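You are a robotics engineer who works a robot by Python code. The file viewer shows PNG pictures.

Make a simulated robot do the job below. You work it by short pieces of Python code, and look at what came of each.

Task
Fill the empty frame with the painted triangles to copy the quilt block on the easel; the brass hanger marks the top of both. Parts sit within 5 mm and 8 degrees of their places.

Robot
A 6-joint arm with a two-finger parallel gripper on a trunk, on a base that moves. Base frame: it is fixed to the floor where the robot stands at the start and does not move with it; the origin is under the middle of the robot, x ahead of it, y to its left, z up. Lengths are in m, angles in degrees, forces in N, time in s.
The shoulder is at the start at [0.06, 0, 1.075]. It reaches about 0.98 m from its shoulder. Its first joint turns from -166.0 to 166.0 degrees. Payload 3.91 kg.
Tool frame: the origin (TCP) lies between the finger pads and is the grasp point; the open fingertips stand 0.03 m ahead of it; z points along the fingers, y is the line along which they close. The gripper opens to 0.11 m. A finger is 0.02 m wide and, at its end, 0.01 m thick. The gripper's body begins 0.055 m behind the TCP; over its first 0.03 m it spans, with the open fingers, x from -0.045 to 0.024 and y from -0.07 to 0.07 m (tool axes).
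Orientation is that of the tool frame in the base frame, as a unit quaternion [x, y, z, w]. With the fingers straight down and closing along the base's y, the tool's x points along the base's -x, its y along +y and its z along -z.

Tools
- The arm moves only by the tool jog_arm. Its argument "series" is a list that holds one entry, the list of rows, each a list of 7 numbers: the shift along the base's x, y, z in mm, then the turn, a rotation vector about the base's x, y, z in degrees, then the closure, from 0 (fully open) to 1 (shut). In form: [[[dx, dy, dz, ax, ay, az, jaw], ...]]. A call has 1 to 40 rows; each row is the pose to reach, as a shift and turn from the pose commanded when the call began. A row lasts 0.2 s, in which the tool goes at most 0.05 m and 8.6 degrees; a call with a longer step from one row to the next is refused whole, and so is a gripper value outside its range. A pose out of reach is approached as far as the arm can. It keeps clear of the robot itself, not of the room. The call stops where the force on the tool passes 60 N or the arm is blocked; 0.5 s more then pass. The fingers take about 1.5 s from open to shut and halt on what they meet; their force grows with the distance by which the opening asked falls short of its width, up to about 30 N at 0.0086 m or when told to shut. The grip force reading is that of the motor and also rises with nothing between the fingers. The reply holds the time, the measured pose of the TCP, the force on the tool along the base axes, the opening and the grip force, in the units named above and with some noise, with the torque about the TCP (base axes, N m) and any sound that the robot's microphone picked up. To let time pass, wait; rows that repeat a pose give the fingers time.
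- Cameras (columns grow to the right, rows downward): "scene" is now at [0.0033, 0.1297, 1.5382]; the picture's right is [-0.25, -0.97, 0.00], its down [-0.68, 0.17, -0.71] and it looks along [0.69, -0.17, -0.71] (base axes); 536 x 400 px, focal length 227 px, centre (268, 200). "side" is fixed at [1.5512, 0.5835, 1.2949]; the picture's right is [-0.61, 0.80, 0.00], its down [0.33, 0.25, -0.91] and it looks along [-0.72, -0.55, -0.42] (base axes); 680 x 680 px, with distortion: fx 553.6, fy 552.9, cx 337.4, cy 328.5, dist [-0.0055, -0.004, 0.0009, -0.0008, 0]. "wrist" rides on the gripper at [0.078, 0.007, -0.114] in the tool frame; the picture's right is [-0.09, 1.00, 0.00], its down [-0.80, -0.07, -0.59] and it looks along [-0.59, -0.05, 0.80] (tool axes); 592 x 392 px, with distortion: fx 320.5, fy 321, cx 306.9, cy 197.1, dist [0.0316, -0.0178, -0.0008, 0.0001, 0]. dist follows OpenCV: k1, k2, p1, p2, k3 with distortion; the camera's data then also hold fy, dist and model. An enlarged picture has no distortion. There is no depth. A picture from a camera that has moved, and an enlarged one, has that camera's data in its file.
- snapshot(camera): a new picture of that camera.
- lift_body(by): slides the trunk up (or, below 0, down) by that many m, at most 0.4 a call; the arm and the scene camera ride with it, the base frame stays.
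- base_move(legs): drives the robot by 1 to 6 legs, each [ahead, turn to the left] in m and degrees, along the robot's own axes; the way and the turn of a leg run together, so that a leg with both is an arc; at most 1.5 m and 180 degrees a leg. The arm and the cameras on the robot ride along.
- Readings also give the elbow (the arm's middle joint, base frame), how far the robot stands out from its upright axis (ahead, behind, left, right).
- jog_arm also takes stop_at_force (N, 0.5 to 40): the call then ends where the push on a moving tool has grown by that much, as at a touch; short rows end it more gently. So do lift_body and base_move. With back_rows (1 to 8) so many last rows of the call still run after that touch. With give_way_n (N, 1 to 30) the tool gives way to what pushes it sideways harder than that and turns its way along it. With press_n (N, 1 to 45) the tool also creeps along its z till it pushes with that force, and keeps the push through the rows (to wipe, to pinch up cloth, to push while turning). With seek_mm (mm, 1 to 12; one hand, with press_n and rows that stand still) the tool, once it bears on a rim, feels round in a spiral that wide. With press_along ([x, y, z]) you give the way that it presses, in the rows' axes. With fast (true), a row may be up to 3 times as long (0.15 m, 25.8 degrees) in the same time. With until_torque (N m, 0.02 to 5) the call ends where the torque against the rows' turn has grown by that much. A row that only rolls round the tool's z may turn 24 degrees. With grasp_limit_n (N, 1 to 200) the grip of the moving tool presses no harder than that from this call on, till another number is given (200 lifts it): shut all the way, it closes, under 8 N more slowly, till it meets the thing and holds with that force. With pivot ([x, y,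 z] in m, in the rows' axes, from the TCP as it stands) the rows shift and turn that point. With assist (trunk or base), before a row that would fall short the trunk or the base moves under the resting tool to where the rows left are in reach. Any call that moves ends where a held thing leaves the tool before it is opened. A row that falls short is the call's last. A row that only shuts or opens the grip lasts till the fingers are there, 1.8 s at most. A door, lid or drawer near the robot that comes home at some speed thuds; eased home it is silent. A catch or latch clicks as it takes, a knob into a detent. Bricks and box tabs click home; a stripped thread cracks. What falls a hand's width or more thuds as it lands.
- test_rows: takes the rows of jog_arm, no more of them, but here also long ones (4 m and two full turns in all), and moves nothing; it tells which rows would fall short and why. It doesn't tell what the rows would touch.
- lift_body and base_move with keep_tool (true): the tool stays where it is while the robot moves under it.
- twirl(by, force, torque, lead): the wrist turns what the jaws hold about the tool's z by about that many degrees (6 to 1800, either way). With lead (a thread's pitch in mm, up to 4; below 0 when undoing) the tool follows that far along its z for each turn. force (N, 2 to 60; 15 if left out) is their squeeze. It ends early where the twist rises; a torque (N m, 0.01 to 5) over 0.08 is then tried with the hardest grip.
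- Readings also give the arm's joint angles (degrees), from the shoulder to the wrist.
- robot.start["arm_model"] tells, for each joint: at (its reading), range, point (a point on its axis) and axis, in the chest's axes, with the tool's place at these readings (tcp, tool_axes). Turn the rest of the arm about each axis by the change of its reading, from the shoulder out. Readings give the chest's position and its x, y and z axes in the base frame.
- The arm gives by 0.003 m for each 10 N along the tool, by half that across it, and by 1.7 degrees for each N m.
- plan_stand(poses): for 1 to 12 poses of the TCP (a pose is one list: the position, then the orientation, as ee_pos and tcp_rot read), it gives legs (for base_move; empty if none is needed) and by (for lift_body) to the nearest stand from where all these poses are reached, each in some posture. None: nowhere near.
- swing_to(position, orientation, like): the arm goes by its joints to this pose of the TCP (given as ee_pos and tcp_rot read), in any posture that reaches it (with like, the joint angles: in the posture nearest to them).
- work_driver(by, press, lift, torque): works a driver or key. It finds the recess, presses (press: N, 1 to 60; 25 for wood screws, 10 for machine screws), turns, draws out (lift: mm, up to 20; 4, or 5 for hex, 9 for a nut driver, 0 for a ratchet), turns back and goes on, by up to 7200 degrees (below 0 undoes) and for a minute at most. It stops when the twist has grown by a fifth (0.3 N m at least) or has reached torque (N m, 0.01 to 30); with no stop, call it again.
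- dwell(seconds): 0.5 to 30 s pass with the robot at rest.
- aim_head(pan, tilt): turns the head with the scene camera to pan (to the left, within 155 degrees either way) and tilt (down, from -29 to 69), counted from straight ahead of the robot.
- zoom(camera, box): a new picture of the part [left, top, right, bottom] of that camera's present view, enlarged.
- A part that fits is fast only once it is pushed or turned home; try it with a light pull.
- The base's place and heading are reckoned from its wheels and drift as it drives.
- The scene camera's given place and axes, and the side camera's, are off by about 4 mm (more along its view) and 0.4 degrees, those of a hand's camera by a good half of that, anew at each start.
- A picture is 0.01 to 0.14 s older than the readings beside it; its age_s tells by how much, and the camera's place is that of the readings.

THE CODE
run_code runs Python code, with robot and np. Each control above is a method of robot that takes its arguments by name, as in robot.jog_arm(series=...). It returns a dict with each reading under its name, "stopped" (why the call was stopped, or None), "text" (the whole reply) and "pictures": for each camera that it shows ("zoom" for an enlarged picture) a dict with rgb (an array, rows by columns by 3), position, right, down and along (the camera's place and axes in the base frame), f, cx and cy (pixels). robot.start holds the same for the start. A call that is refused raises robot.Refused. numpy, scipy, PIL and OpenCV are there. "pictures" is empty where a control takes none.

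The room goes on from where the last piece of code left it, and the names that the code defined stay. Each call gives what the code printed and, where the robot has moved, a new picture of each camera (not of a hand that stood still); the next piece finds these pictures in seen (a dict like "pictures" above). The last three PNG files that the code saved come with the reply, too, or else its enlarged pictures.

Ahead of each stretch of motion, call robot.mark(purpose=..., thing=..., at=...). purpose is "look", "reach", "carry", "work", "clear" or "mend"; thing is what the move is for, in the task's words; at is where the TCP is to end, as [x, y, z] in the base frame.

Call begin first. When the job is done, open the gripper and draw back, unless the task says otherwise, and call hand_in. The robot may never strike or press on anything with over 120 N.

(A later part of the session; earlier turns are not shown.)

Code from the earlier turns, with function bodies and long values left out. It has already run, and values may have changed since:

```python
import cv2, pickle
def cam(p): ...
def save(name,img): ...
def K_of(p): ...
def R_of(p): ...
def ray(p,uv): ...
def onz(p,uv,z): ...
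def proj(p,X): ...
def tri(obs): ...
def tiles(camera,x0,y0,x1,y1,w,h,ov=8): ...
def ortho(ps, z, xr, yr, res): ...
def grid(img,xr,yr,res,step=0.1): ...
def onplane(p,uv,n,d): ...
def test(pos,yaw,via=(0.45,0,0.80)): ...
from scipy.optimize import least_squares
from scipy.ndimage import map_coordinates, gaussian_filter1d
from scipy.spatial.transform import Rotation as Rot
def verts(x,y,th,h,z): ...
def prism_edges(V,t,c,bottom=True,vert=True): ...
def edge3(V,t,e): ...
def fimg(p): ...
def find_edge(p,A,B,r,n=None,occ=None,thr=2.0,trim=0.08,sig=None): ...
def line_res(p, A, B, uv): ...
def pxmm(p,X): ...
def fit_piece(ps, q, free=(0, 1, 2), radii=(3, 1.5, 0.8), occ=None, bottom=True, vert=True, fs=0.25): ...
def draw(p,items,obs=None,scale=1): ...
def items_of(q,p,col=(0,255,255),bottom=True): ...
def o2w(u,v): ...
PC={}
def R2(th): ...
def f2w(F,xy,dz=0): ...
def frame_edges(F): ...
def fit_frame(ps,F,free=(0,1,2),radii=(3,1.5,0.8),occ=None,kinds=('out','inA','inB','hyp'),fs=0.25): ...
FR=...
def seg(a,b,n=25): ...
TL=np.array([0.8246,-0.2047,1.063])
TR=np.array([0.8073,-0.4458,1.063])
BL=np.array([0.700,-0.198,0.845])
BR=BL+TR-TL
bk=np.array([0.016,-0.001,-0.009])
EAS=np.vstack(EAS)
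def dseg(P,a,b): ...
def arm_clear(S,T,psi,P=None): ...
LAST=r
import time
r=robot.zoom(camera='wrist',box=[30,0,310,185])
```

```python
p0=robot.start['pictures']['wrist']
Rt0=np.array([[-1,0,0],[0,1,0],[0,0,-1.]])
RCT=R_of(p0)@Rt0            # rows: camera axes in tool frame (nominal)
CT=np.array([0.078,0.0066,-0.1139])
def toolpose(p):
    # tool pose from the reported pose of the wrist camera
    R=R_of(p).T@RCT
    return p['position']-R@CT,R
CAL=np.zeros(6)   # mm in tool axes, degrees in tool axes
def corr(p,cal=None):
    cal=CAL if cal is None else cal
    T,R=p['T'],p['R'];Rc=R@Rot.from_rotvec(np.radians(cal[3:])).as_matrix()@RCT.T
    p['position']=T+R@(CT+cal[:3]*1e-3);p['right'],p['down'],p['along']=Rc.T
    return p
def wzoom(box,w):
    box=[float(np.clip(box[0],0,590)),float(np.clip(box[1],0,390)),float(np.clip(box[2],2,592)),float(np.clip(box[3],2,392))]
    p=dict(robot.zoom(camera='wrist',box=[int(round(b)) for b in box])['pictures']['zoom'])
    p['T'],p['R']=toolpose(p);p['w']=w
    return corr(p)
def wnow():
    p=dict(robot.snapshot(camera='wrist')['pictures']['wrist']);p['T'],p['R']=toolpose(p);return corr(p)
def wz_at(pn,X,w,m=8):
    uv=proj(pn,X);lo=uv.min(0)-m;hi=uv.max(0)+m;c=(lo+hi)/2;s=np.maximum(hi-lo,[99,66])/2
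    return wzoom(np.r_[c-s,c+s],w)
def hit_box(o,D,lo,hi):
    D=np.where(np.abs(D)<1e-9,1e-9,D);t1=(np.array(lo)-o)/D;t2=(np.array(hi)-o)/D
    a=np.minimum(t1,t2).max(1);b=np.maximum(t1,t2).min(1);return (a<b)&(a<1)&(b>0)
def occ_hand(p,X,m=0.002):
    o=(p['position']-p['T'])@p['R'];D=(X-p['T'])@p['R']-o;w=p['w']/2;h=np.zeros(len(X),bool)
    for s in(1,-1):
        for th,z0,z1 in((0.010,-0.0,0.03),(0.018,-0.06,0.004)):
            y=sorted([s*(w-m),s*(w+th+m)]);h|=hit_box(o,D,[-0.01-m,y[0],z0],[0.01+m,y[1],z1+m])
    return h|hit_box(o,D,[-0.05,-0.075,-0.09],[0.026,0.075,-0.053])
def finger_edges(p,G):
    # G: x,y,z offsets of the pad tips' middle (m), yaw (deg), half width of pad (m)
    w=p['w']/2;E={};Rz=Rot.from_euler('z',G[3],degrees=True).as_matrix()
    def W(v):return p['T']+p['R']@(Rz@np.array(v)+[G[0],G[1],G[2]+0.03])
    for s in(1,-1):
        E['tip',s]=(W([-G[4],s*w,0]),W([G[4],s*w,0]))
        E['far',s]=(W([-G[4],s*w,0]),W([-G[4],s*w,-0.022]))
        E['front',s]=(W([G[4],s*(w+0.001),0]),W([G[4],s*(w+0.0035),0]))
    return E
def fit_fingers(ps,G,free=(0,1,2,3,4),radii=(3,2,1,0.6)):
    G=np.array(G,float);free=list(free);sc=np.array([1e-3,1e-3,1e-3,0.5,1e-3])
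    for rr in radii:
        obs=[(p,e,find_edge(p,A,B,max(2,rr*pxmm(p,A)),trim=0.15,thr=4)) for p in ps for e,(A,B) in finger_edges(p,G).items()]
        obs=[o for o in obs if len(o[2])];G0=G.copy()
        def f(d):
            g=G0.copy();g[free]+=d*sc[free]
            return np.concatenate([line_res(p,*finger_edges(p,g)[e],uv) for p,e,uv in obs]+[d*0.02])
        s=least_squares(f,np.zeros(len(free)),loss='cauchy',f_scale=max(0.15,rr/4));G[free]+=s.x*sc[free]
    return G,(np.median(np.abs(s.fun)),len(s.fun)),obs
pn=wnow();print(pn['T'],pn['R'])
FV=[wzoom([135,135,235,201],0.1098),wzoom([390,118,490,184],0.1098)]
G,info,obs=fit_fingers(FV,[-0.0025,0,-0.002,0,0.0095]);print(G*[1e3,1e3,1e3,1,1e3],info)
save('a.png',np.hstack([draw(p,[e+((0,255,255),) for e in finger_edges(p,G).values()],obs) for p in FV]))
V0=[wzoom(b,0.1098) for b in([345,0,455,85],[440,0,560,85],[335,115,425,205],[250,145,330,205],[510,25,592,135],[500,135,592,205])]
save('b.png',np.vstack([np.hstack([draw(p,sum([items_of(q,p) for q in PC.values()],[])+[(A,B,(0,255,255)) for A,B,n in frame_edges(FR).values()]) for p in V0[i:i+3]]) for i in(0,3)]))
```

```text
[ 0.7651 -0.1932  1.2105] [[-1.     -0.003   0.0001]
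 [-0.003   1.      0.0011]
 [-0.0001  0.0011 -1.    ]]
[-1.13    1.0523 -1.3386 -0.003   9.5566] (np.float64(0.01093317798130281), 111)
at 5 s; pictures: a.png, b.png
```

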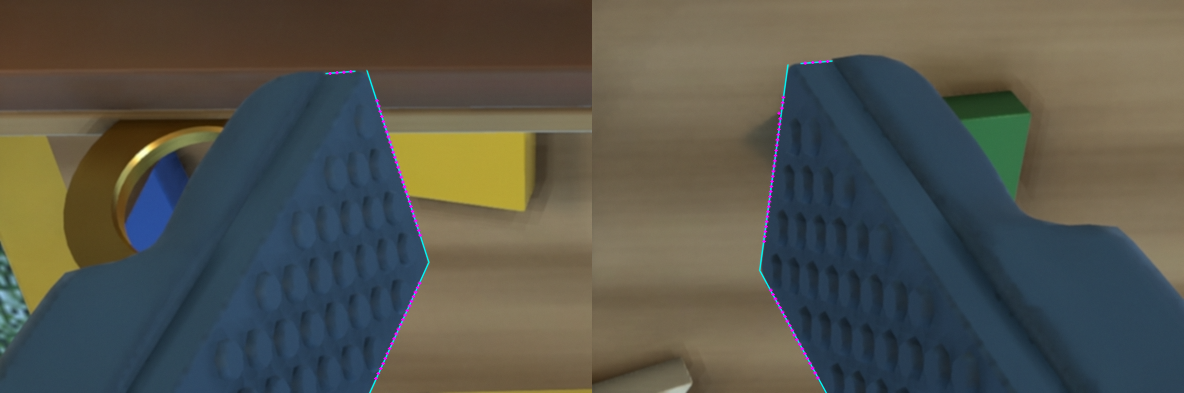

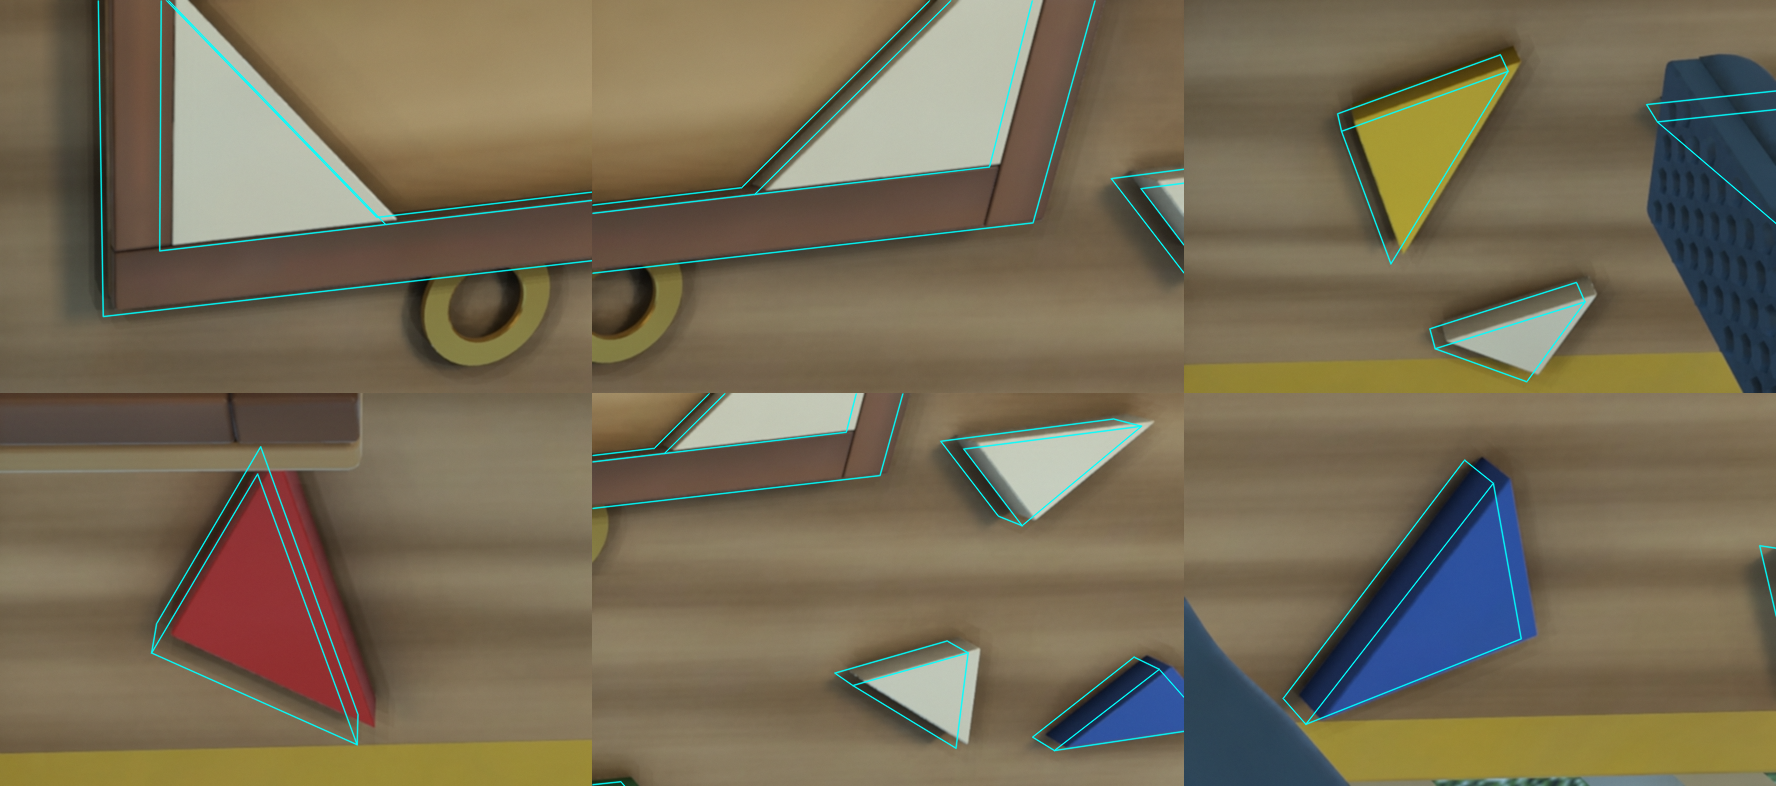

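```python
GF=G.copy()
BA=[]   # stored observations for calibration: (key, obs)
Fq,info,obs=fit_frame(V0[:2],FR+[-0.002,0.004,0,0,0,0,0,0],radii=(4,2,1),kinds=('inA','inB','hyp'));print(Fq,info)
BA.append(('frame',obs))
A_=[];B_=[]
for k,i in(('YL1',2),('W4',2),('W2',4),('W3',4),('BL2',5)):
    q,info,obs=fit_piece([V0[i]],PC[k]+[-0.002,0.004,0,0,0,0],radii=(4,2.5,1.2,1),occ=occ_hand);print(k,(q-PC[k])[:3]*[1e3,1e3,1],info);BA.append((k,obs));A_.append(PC[k][:2].copy());B_.append(q[:2])
sh=np.mean(np.array(B_)-A_,0);print(sh)
for k in PC:PC[k][:2]+=sh
FR[:3]=Fq[:3]
def Rtool(psi):return Rot.from_euler('z',psi,degrees=True).as_matrix()@Rt0
def yaw_of(R,near):
    a=np.degrees(np.arctan2(R[1,1],R[0,1]))-90;return near+(a-near+180)%360-180
def prof(n,ramp):
    t=(np.arange(n*20)+0.5)/20;ramp=min(ramp,n/2);v=np.minimum(1,np.minimum(t,n-t)/ramp);v=0.5-0.5*np.cos(np.pi*v)
    c=np.cumsum(v)[19::20];return c/c[-1]
def ramp_at(N,i0,n,ramp):
    s=np.zeros(N);s[i0:i0+n]=prof(n,ramp);s[i0+n:]=1;return s
ST=dict(psi=0.,jaw=0.,w=0.1098,S=np.array([0.44,0,1.175]));LOG=[]
def sense(r):
    ST['r']=r;ST['w']=r['gripper_width'];pn=wnow();ST['pn']=pn;ST['T']=pn['T'];ST['R']=pn['R'];ST['psi']=yaw_of(pn['R'],ST['psi'])
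    ST['S']=np.array(r['chest position'])+[0.06,0,0]
def jaw_for(w):return float(np.clip(1-w/0.11,0,1))
def run(P,Y,J,level=True,**kw):
    # P absolute TCP places, Y absolute yaws, J closures
    T,R=ST['T'],ST['R'];e=Rot.from_matrix(Rtool(ST['psi'])@R.T).as_rotvec() if level else np.zeros(3)
    rows=[]
    for i,(p,y,j) in enumerate(zip(P,Y,J)):
        rv=(Rot.from_euler('z',y-ST['psi'],degrees=True)*Rot.from_rotvec(e*min(1,(i+1)/2))).as_rotvec(degrees=True)
        rows.append([round(float(v),3) for v in np.r_[(p-T)*1000,rv]]+[round(float(j),4)])
    r=robot.jog_arm(series=[rows],**kw);ST['psi']=float(Y[-1]);ST['jaw']=float(J[-1]);sense(r)
    tl=np.degrees(Rot.from_matrix(ST['R']@Rtool(Y[-1]).T).as_rotvec())
    LOG.append((np.array(P[-1]),Y[-1],ST['T'].copy(),np.array(r['ee_pos']),tl))
    print('rows',len(rows),'stop',r['stopped'],'err cam',np.round((ST['T']-P[-1])*1e3,2),'ee',np.round((np.array(r['ee_pos'])-P[-1])*1e3,1),'rot',np.round(tl,2),'w',r['gripper_width'],'gf',r['grasp_force'],'F',r['force'],'chest z',r['chest position'][2],'q7',r['joint angles'][-1])
    extra=[l for l in r['text'].split('\n') if l.split(':')[0] not in('clock','ee_pos','tcp_rot','force','ft_torque','gripper_width','grasp_force','joint angles','elbow','trunk travel left (down, up)','robot x, y, heading','stands out','chest position','chest axes','head pan, tilt')]
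    if extra:print(extra)
    return r
def transit(p1,psi1,jaw1,ztop,via=None,vmax=38.,check=True):
    p0=ST['T'];p1=np.array(p1,float);c=(p0[:2]+p1[:2])/2 if via is None else np.array(via,float)
    t=np.linspace(0,1,200)[:,None];C=(1-t)**2*p0[:2]+2*t*(1-t)*c+t*t*p1[:2];s=np.r_[0,np.cumsum(np.linalg.norm(np.diff(C,axis=0),axis=1))]
    dy=psi1-ST['psi'];rp=3
    n=int(np.ceil(max(s[-1]*1000/vmax,abs(dy)/8.2,2)))+rp
    up=ztop-p0[2];dn=ztop-p1[2]
    if up>0.002:
        i0=2;N=i0+n+(1 if dn>0.002 else 0);nu=max(3,int(np.ceil(up/0.022))+1);nd=max(3,int(np.ceil(dn/0.022))+1)
        z=p0[2]+up*ramp_at(N,0,nu,1.5)-dn*ramp_at(N,N-nd,nd,1.5)
    else:
        n=max(n,int(np.ceil(np.hypot(s[-1],p0[2]-p1[2])*1000/vmax))+rp);i0=0;N=n+1;z=p0[2]+(p1[2]-p0[2])*ramp_at(N,1,n,rp)
    u=ramp_at(N,i0,n,rp)
    P=np.c_[np.interp(u*s[-1],s,C[:,0]),np.interp(u*s[-1],s,C[:,1]),z];Y=ST['psi']+dy*u
    J=ST['jaw']+(jaw1-ST['jaw'])*ramp_at(N,min(2,N-3),max(2,min(N-5,6)),1)
    if check:
        cl=[arm_clear(ST['S'],p,y) for p,y in zip(P,Y)];q7=np.degrees(np.arctan2(P[:,1]-ST['S'][1],P[:,0]-ST['S'][0]))-Y
        mn={k:float(min(c[k] for c in cl)) for k in('d','fore','wrist','hand')};mx=max(c['d'] for c in cl);st=np.linalg.norm(np.diff(np.vstack([p0,P]),axis=0),axis=1).max()
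        print('path',N,mn,'dmax',mx,'q7',np.round([q7.min(),q7.max()]),'step',round(st,3))
        assert min(mn['fore'],mn['wrist'],mn['hand'])>0.018 and np.abs(q7).max()<169 and st<0.0495,'path not clear'
    return P,Y,J
def near_yaw(a,near):return near+(a-near+180)%360-180
def tcp_for(o,psi,ztip):
    # TCP that puts the middle of the pad tips at o, ztip
    return np.r_[o[:2],ztip]-Rtool(psi)@(GF[:3]+[0,0,0.03])
def reach(k,psi,thing,ztop=None,via=None,open_extra=0.016):
    q=PC[k];psi=psi+((q[2]-90-psi+90)%180-90);p1=tcp_for(q,psi,q[4]+0.020)
    P,Y,J=transit(p1,psi,jaw_for(q[3]+open_extra),ztop or 0.895,via)
    robot.mark(purpose='reach',thing=thing,at=[round(float(v),4) for v in tcp_for(q,psi,q[4]-0.004)])
    return run(P,Y,J)
sense(LAST)
r=reach('BL2',-19,'large blue triangle',via=(0.93,0.12))
```

```text
[0.6982 0.003  1.3599 0.8225 0.1057 0.1236 0.0698 0.01  ] (0.061, 188)
YL1 [-3.9329  5.0077 -0.0277] (0.053, 107)
W4 [-3.6244  4.9257 -0.0908] (0.176, 77)
W2 [-1.3233  4.8013  0.1767] (0.067, 69)
W3 [-1.6596  4.57   -0.2588] (0.105, 97)
BL2 [-1.027   4.9381  0.0613] (0.057, 102)
[-0.0023  0.0048]
path 21 {'d': 0.43, 'fore': 0.258, 'wrist': 0.241, 'hand': 0.091} dmax 0.656 q7 [-30.  39.] step 0.036
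rows 21 stop None err cam [-1.78 -1.42 -1.57] ee [-0.8  1.  -0.8] rot [-0.14 -0.17  0.23] w 0.065 gf 0.0 F [-0.4, -0.6, 0.1] chest z 1.1744 q7 39.4
["joints allow a turn about the tool's z of: [130.0, -210.0]"]
at 9 s; pictures: scene, wrist, side
```

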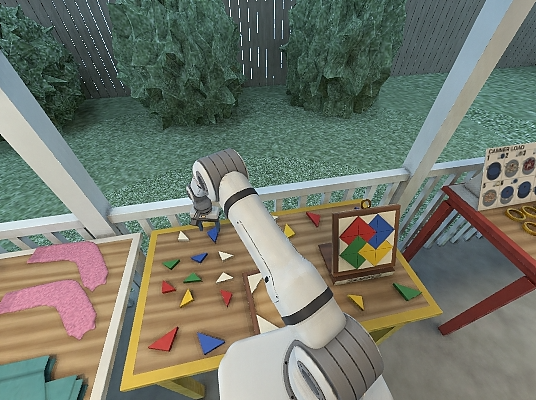

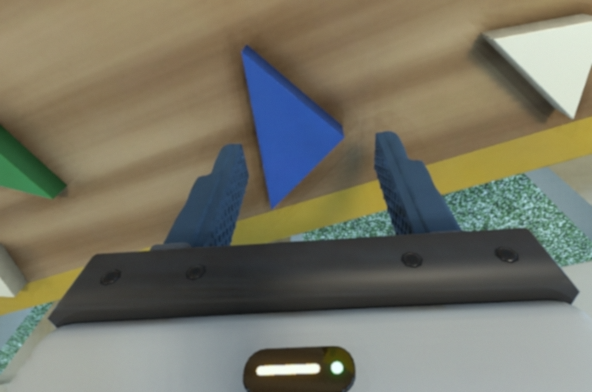

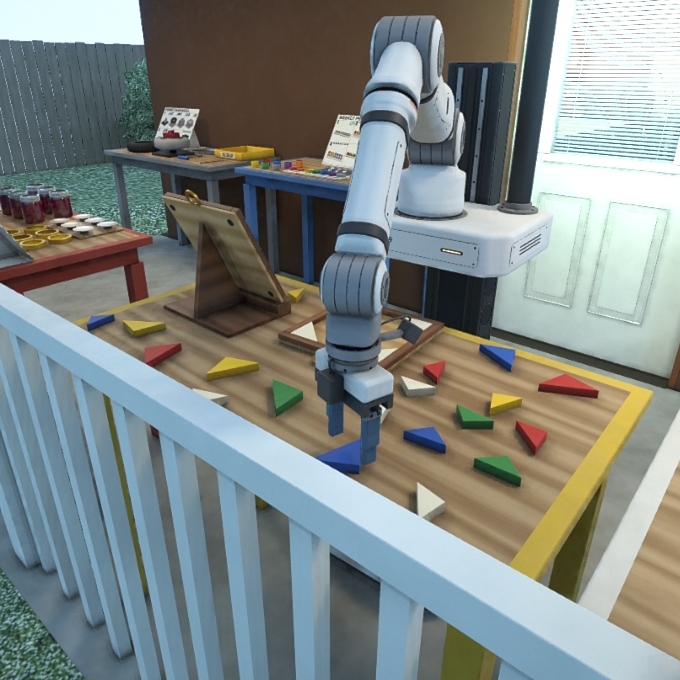

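```python
pn=ST['pn'];q=PC['BL2']
print(ST['r']['text'])
V=verts(*q[:5]);pa=wz_at(pn,np.vstack([V,V-[0,0,0.0155]]),ST['w'],m=12)
q1,info,obs=fit_piece([pa],q,radii=(4,2.5,1.2,0.6),occ=occ_hand);print(q1*[1e3,1e3,1,1e3,1e3,1e3],info)
q2,info,obs=fit_piece([pa],q1,free=(0,1,2,3,5),radii=(1.5,0.8,0.5),occ=occ_hand);print(q2*[1e3,1e3,1,1e3,1e3,1e3],info)
q3,info,obs=fit_piece([pa],q2*[1,1,1,0,1,1]+[0,0,0,0.0484,0,0],free=(0,1,2,4,5),radii=(1.5,0.8,0.5),occ=occ_hand);print(q3*[1e3,1e3,1,1e3,1e3,1e3],info)
BA.append(('BL2',obs))
def finger_views():
    pn=ST['pn'];pn['w']=ST['w'];E=finger_edges(pn,GF)
    return [wz_at(pn,np.array(E['tip',s]),ST['w']) for s in(-1,1)]
FV2=finger_views();G2,info,ob=fit_fingers(FV2,GF,radii=(1.5,1,0.5));print(G2*[1e3,1e3,1e3,1,1e3],info)
save('a.png',draw(pa,items_of(q3,pa),obs,2))
save('b.png',np.hstack([draw(p,[e+((0,255,255),) for e in finger_edges(p,G2).values()],ob) for p in FV2]))
V=verts(*PC['W1'][:5]);pb=wz_at(pn,np.vstack([V,V-[0,0,0.0155]]),ST['w'],m=12)
q4,info,obs=fit_piece([pb],PC['W1'],radii=(4,2.5,1.2),occ=occ_hand);q4,info,obs=fit_piece([pb],q4,free=(0,1,2,3,5),radii=(1.5,0.8,0.5),occ=occ_hand);print(q4*[1e3,1e3,1,1e3,1e3,1e3],info);BA.append(('W1',obs))
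save('c.png',np.hstack([draw(pb,items_of(q4,pb),obs),robot.zoom(camera='scene',box=[318,200,412,290])['pictures']['zoom']['rgb'][:392]]))
```

```text
clock: 9.4
ee_pos: [1.0464, 0.2282, 0.8634]
tcp_rot: [0.16, 0.987, -0.002, 0.002]
force: [-0.4, -0.6, 0.1]
ft_torque: [0.03, -0.01, -0.02]
gripper_width: 0.065
grasp_force: 0.0
joint angles: [-20.4, 63.3, 0.0, 75.2, -0.4, 41.5, 39.4]
elbow: [0.7918, 0.1339, 1.3219]
joints allow a turn about the tool's z of: [130.0, -210.0]
trunk travel left (down, up): [-0.6, 0.01]
robot x, y, heading: [0.3791, 0.0027, 0.2]
stands out: [0.724, 0.26, 0.286, 0.263]
chest position: [0.3805, -0.0008, 1.1744]
chest axes: [[1.0, 0.0047, -0.0001], [-0.0047, 1.0, 0.0], [0.0001, 0.0, 1.0]]
head pan, tilt: [-14.3, 44.9]
[1048.1748  226.5045   71.7728   48.4     815.5      15.5   ] (0.076, 80)
[1048.0227  227.3318   71.3439   48.03    815.5      11.7482] (0.081, 103)
[971.8584 233.1207  71.806   48.4    964.0042   1.3479] (0.006, 4)
[-0.739   1.0122 -1.9829 -0.0243  9.4756] (np.float64(0.018912262598969887), 98)
[1055.2974  356.6748  121.5187   33.625   815.5      14.5793] (0.038, 170)
Traceback (most recent call last):
  File "code17", line 17, in <module>
    save('c.png',np.hstack([draw(pb,items_of(q4,pb),obs),robot.zoom(camera='scene',box=[318,200,412,290])['pictures']['zoom']['rgb'][:392]]))
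                 ~~~~~~~~~^^^^^^^^^^^^^^^^^^^^^^^^^^^^^^^^^^^^^^^^^^^^^^^^^^^^^^^^^^^^^^^^^^^^^^^^^^^^^^^^^^^^^^^^^^^^^^^^^^^^^^^^^^^^^^^^^^
ValueError: all the input array dimensions except for the concatenation axis must match exactly, but along dimension 0, the array at index 0 has size 393 and the array at index 1 has size 392
at 9 s; pictures: a.png, b.png
```

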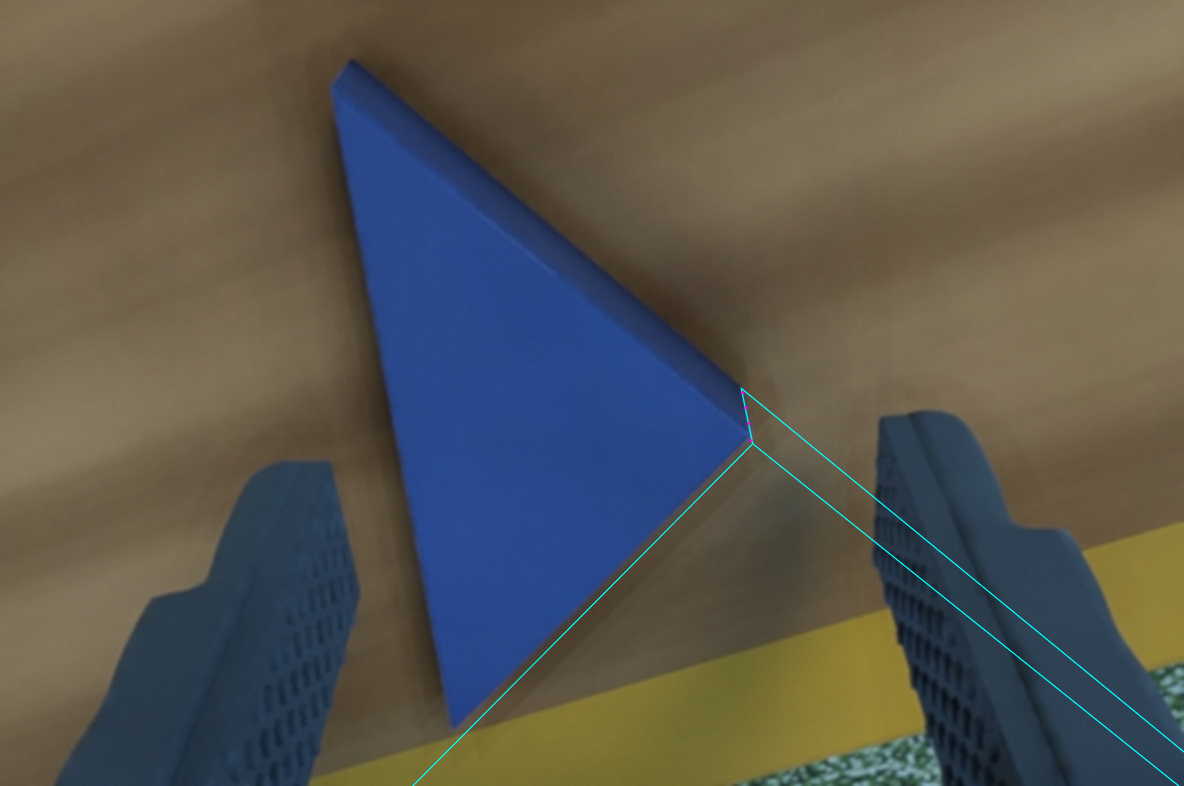

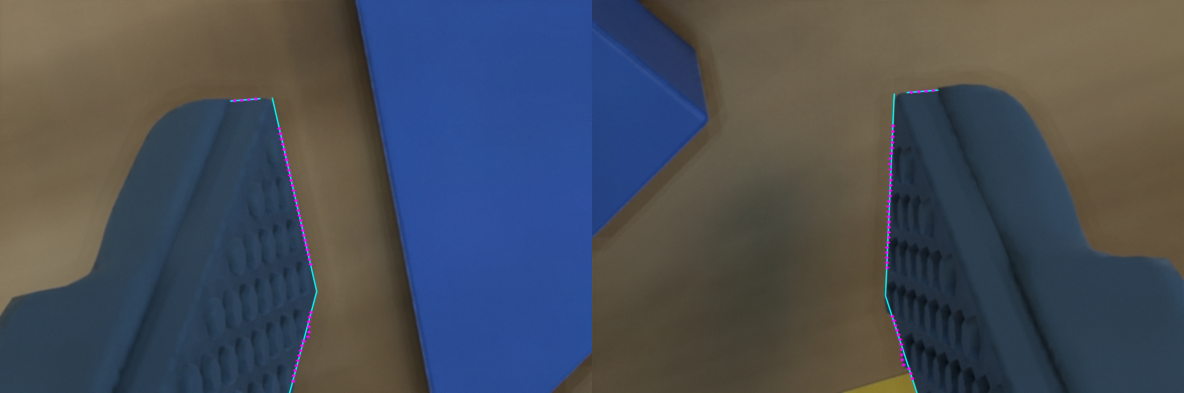

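```python
BA.pop(-2)
def prism_edges(V,t,c,bottom=True,vert=True,inner=False):
    E=[];vis=[]
    for i in range(3):
        a,b=V[i],V[(i+1)%3];d=b-a;n=np.array([d[1],-d[0],0]);n/=np.linalg.norm(n)
        w=c-(a+b)/2; s=n@w/np.linalg.norm(w); vis.append(s)
        if not bottom: E.append(('t',i));continue
        E.append(('b',i) if s>0 else ('t',i))
        if INNER and s>0.3:E.append(('t',i))
    if vert:
        for i in range(3):
            if vis[i]*vis[i-1]<0 and max(vis[i],vis[i-1])>0.15:E.append(('v',i))
    return E
INNER=False
S6=[1e3,1e3,1,1e3,1e3,1e3]
q1,info,obs=fit_piece([pa],q,radii=(4,2.5,1.2,0.6),occ=occ_hand);print(q1*S6,info)
q2,info,obs=fit_piece([pa],q1,free=(0,1,2,3),radii=(1.5,0.8,0.5),occ=occ_hand);print(q2*S6,info)
q3,info,obs=fit_piece([pa],q1,free=(0,1,2,4),radii=(1.5,0.8,0.5),occ=occ_hand);print(q3*S6,info)
BA.append(('BL2',obs))
q4,info,ob=fit_piece([pb],PC['W1']*[1,1,1,1,1,1],free=(0,1,2),radii=(4,2.5,1.2),occ=occ_hand);q4,info,ob=fit_piece([pb],q4,free=(0,1,2,4),radii=(1.5,0.8,0.5),occ=occ_hand);print(q4*S6,info)
save('a.png',draw(pa,items_of(q3,pa),obs,2))
ps=robot.zoom(camera='side',box=[295,380,408,493])['pictures']['zoom']
pa['w']=ST['w']
save('b.png',draw(ps,items_of(q3,ps)+[e+((0,255,0),) for e in finger_edges(pa,GF).values()],None,2))
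```

```text
[1048.3028  226.3659   71.5615   48.4     815.5      15.5   ] (0.091, 68)
[1048.3874  226.6003   71.5517   47.8805  815.5      15.5   ] (0.093, 68)
[1049.1573  226.3063   71.5465   48.4     813.8163   15.5   ] (0.094, 68)
[1056.3711  357.9244  121.5895   33.8     813.5658   15.5   ] (0.053, 125)
at 9 s; pictures: a.png, b.png
```

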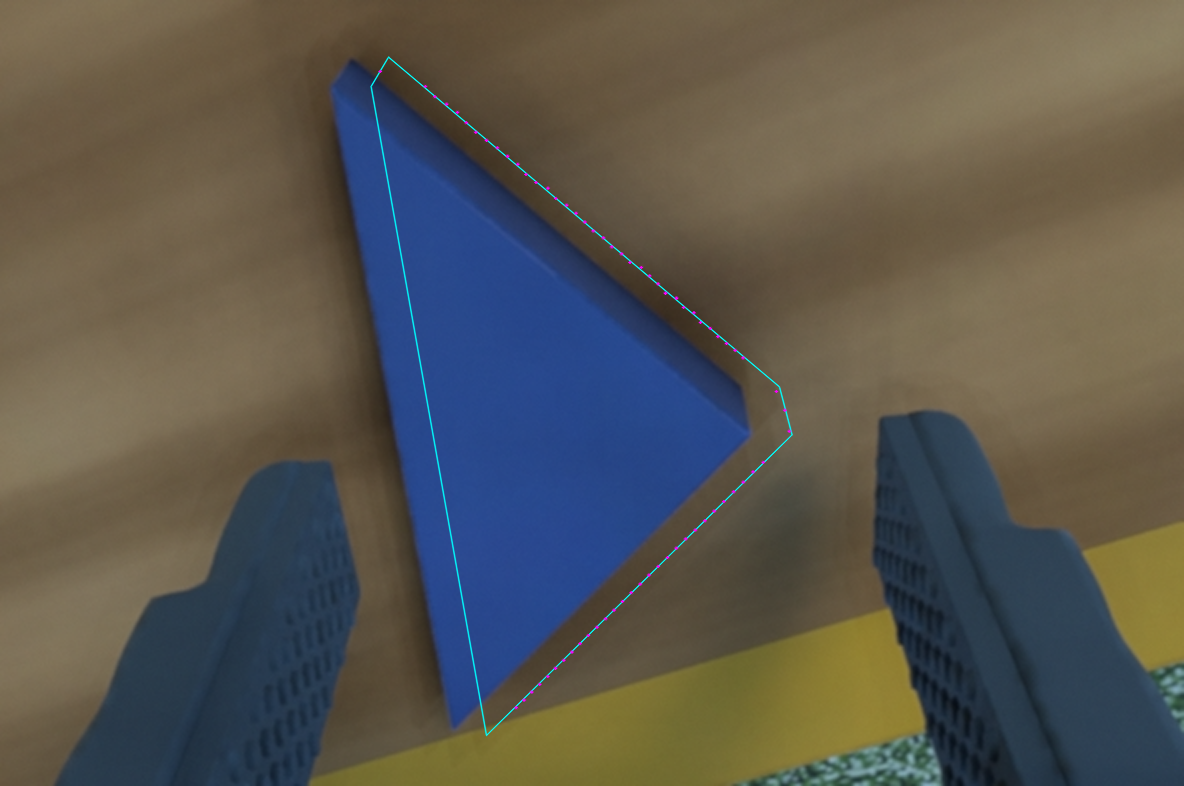

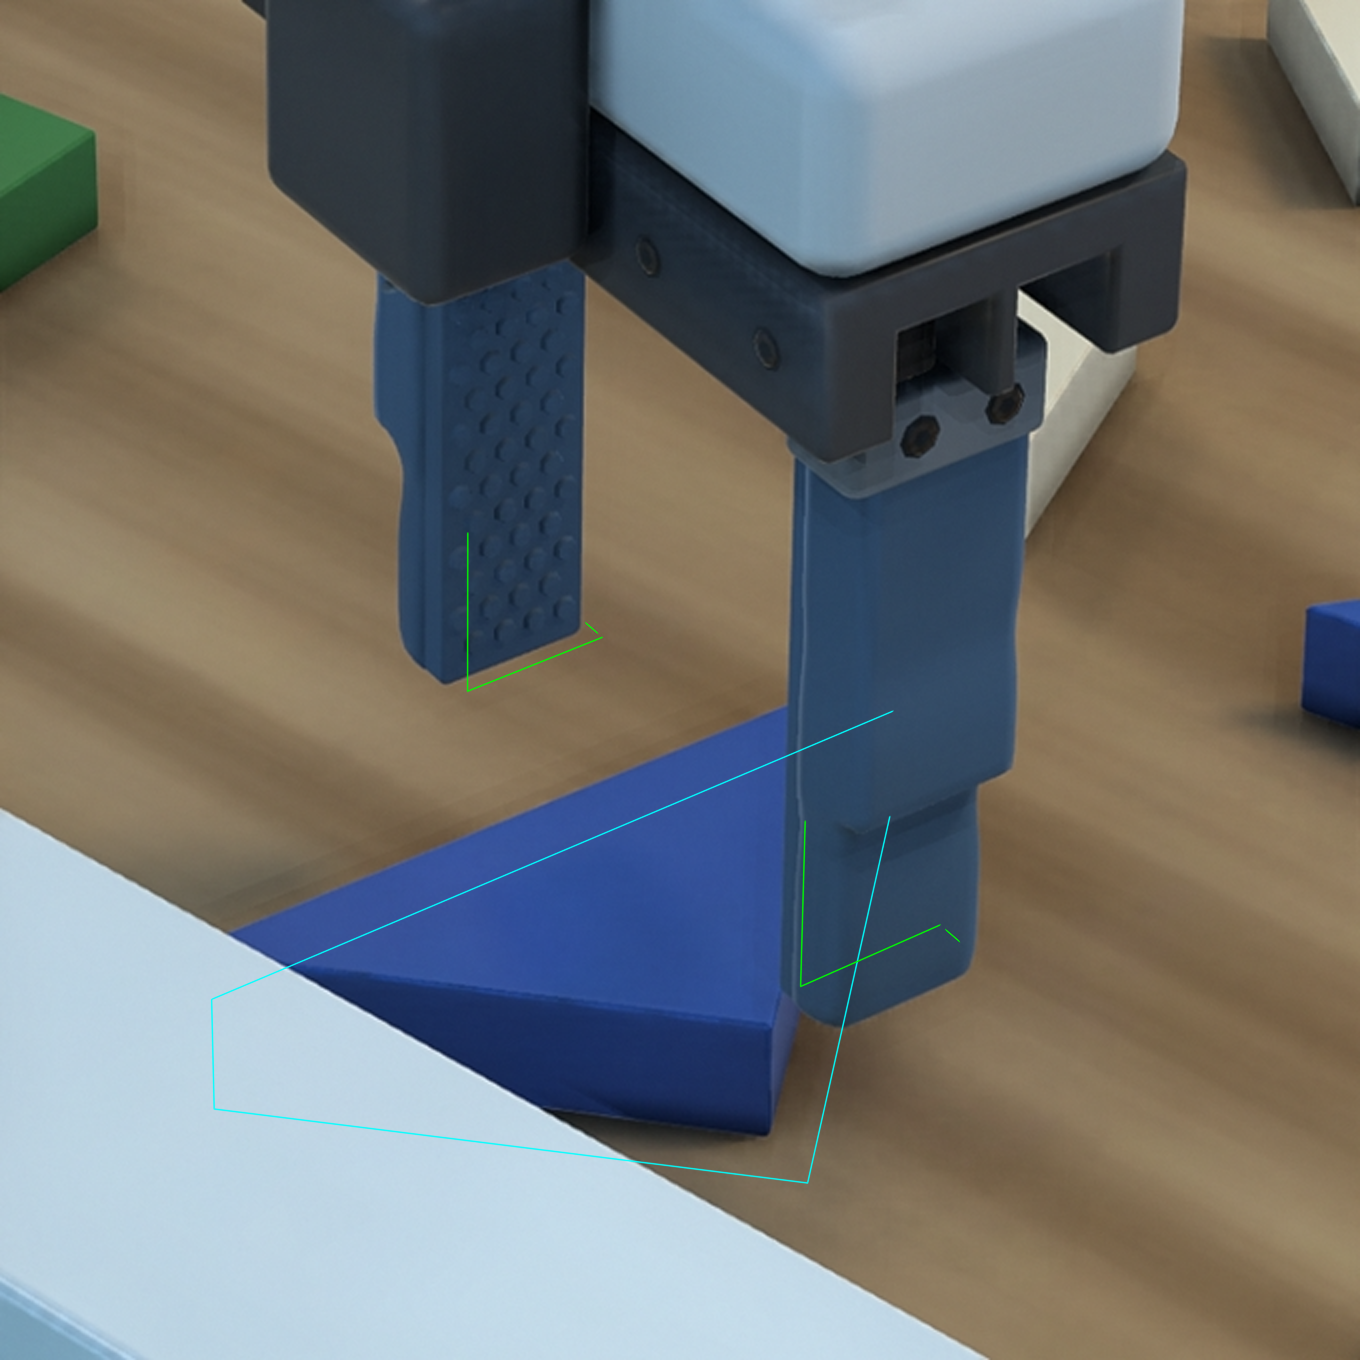

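```python
BA.pop(-1)
def gmag(p,s):
    F=cv2.GaussianBlur(p['rgb'].astype(np.float32),(0,0),1.2);gx=cv2.Sobel(F,cv2.CV_32F,1,0)/8;gy=cv2.Sobel(F,cv2.CV_32F,0,1)/8
    return gx,gy
def coarse(p,q,rng=9,occ=None,step=0.5,ths=(0,)):
    gx,gy=gmag(p,1);best=(-1,q)
    for dth in ths:
        qq=q+[0,0,dth,0,0,0];V=verts(*qq[:5]);d=np.arange(-rng,rng+0.01,step)*1e-3;D=np.stack(np.meshgrid(d,d,indexing='ij'),-1).reshape(-1,2);D3=np.c_[D,np.zeros(len(D))];sc=np.zeros(len(D))
        for e in prism_edges(V,q[5],p['position'],True,False):
            A,B=edge3(V,q[5],e);X=np.linspace(A,B,24)[1:-1]
            if occ is not None:X=X[~occ(p,X)]
            if not len(X):continue
            a,b=proj(p,[A,B]);t=(b-a)/np.linalg.norm(b-a)
            g=cv2.GaussianBlur(np.linalg.norm(-t[1]*gx+t[0]*gy,axis=2),(0,0),max(0.8,0.35*pxmm(p,A)))
            uv=proj(p,(D3[:,None]+X).reshape(-1,3))-0.5
            sc+=np.sqrt(map_coordinates(g,[uv[:,1],uv[:,0]],order=1,cval=0).reshape(len(D),-1).clip(0)).sum(1)
        i=sc.argmax()
        if sc[i]>best[0]:best=(sc[i],qq+np.r_[D[i],0,0,0,0])
    return best[1]
qc=coarse(pa,q,occ=occ_hand);print(qc*S6)
q1,info,obs=fit_piece([pa],qc,radii=(1.5,1.0,0.6),occ=occ_hand);print(q1*S6,info)
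q2,info,obs=fit_piece([pa],q1,free=(0,1,2,3),radii=(1,0.8,0.5),occ=occ_hand);print(q2*S6,info)
q3,info,obs=fit_piece([pa],q1,free=(0,1,2,4),radii=(1,0.8,0.5),occ=occ_hand);print(q3*S6,info)
save('a.png',draw(pa,items_of(q3,pa),obs,2))
# triangulate: pad corners of the far finger, apex of the triangle
Ef=finger_edges(FV2[0],G2)
c1=tri([(ps,(443/2,685/2)),(FV2[0],proj(FV2[0],Ef['tip',-1][0])[0])]);c2=tri([(ps,(581/2,633/2)),(FV2[0],proj(FV2[0],Ef['tip',-1][1])[0])])
V=verts(*q3[:5]);ap=tri([(ps,(800/2,905/2)),(pa,proj(pa,V[0])[0])])
print(c1,c2,Ef['tip',-1]);print(V)
for nm,uv,X in(('tipTop',(771,1021),None),('tipBot',(769,1137),None)):
    for i in range(3):
        Xw=V[i]-([0,0,0.0155] if nm=='tipBot' else [0,0,0]);print(nm,i,tri([(ps,np.array(uv)/2),(pa,proj(pa,Xw)[0])]))
```

```text
[1046.1053  221.8503   71.2626   48.4     815.5      15.5   ]
[1047.0626  222.027    71.1252   48.4     815.5      15.5   ] (0.015, 84)
[1046.1975  221.9149   71.1567   47.6091  815.5      15.5   ] (0.026, 112)
[1047.3078  221.3991   71.1534   48.4     812.9826   15.5   ] (0.027, 112)
(array([1.0464, 0.1907, 0.8336]), [1.3, 1.3]) (array([1.0281, 0.197 , 0.8335]), [1.1, 1.1]) (array([1.0452, 0.1926, 0.8347]), array([1.0272, 0.1986, 0.8346]))
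[[1.0551 0.2443 0.813 ]
 [0.9937 0.2141 0.813 ]
 [1.0853 0.1829 0.813 ]]
tipTop 0 (array([1.0542, 0.2434, 0.8159]), [1.2, 1.2])
tipTop 1 (array([0.9994, 0.2025, 0.7628]), [1.6, 1.6])
tipTop 2 (array([1.0603, 0.2205, 0.8313]), [27.0, 27.0])
tipBot 0 (array([1.0545, 0.2435, 0.8   ]), [1.1, 1.1])
tipBot 1 (array([0.9992, 0.2027, 0.7446]), [1.4, 1.4])
tipBot 2 (array([1.0618, 0.2201, 0.8157]), [27.8, 27.8])
at 9 s; pictures: a.png
```

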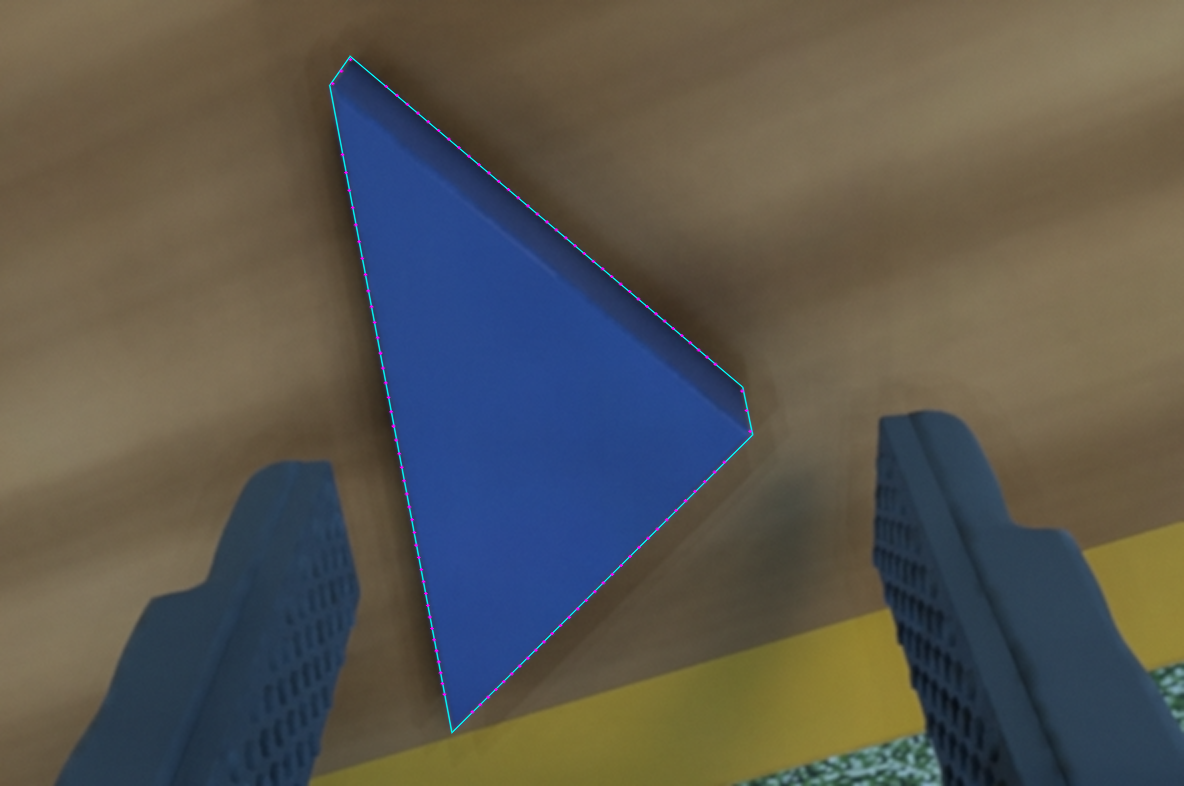

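```python
BA.append(('BL2',obs))
# pads: refit both openings with a common recess of the pad face
def refit(c):
    out=[]
    for FVx,w in((FV,0.1098),(FV2,0.065)):
        for p in FVx:p['w']=w+c
        out.append(fit_fingers(FVx,GF,radii=(1.5,1,0.5))[0]*[1e3,1e3,1e3,1,1e3])
    return out
o=refit(0.0007);print(o)
GF=np.mean(o,0)/[1e3,1e3,1e3,1,1e3];PADC=0.0007
print('ee tilt',np.degrees(Rot.from_matrix(Rot.from_quat(ST['r']['tcp_rot']).as_matrix()@ST['R'].T).as_rotvec()))
def tips():return ST['T']+ST['R']@(GF[:3]+[0,0,0.03])
print('tips',tips())
qg=q2.copy();psi=near_yaw(qg[2]-90,ST['psi'])
p1=tcp_for(qg,psi,tips()[2]-0.0222)
def short(p1,psi,jaw,n=4,nxy=None,**kw):
    p0=ST['T'];u=prof(n,n/2);v=u if nxy is None else ramp_at(n,0,nxy,nxy/2)
    P=np.c_[p0[:2]+v[:,None]*(p1[:2]-p0[:2]),p0[2]+u*(p1[2]-p0[2])]
    return run(P,ST['psi']+v*(psi-ST['psi']),np.full(n,jaw),**kw)
print('shift',(p1-ST['T'])*1e3)
r=short(p1,psi,ST['jaw'],4,3)
ps=robot.zoom(camera='side',box=[295,395,408,508])['pictures']['zoom']
pn=ST['pn'];V=verts(*qg[:5]);pa=wz_at(pn,np.vstack([V,V-[0,0,0.0155]]),ST['w'],m=12)
qc=coarse(pa,qg,rng=4,occ=occ_hand)
q5,info,obs=fit_piece([pa],qc,free=(0,1,2,4),radii=(1.5,1,0.8,0.5),occ=occ_hand);print(q5*S6,info,'tips',tips())
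save('a.png',draw(pa,items_of(q5,pa),obs,2));save('b.png',cv2.resize(ps['rgb'],None,fx=2,fy=2,interpolation=cv2.INTER_CUBIC))
```

```text
[array([-1.6343,  1.0167, -0.4297, -0.0017,  9.6175]), array([-1.5865,  0.952 , -0.4547, -0.0243,  9.5771])]
ee tilt [-0.1192 -0.0165  0.093 ]
tips [1.0473 0.2261 0.833 ]
shift [ -1.0576  -4.2905 -22.1953]
rows 4 stop None err cam [0.29 1.45 1.56] ee [0.9 3.4 2.6] rot [-0.04  0.38 -0.18] w 0.065 gf 0.0 F [0.7, -0.6, -0.3] chest z 1.1745 q7 39.1
["joints allow a turn about the tool's z of: [130.0, -210.0]"]
[1046.2148  223.2331   71.1101   47.6091  815.8254   15.5   ] (0.024, 111) tips [1.0463 0.2233 0.8124]
at 10 s; pictures: scene, wrist, side, a.png, b.png
```

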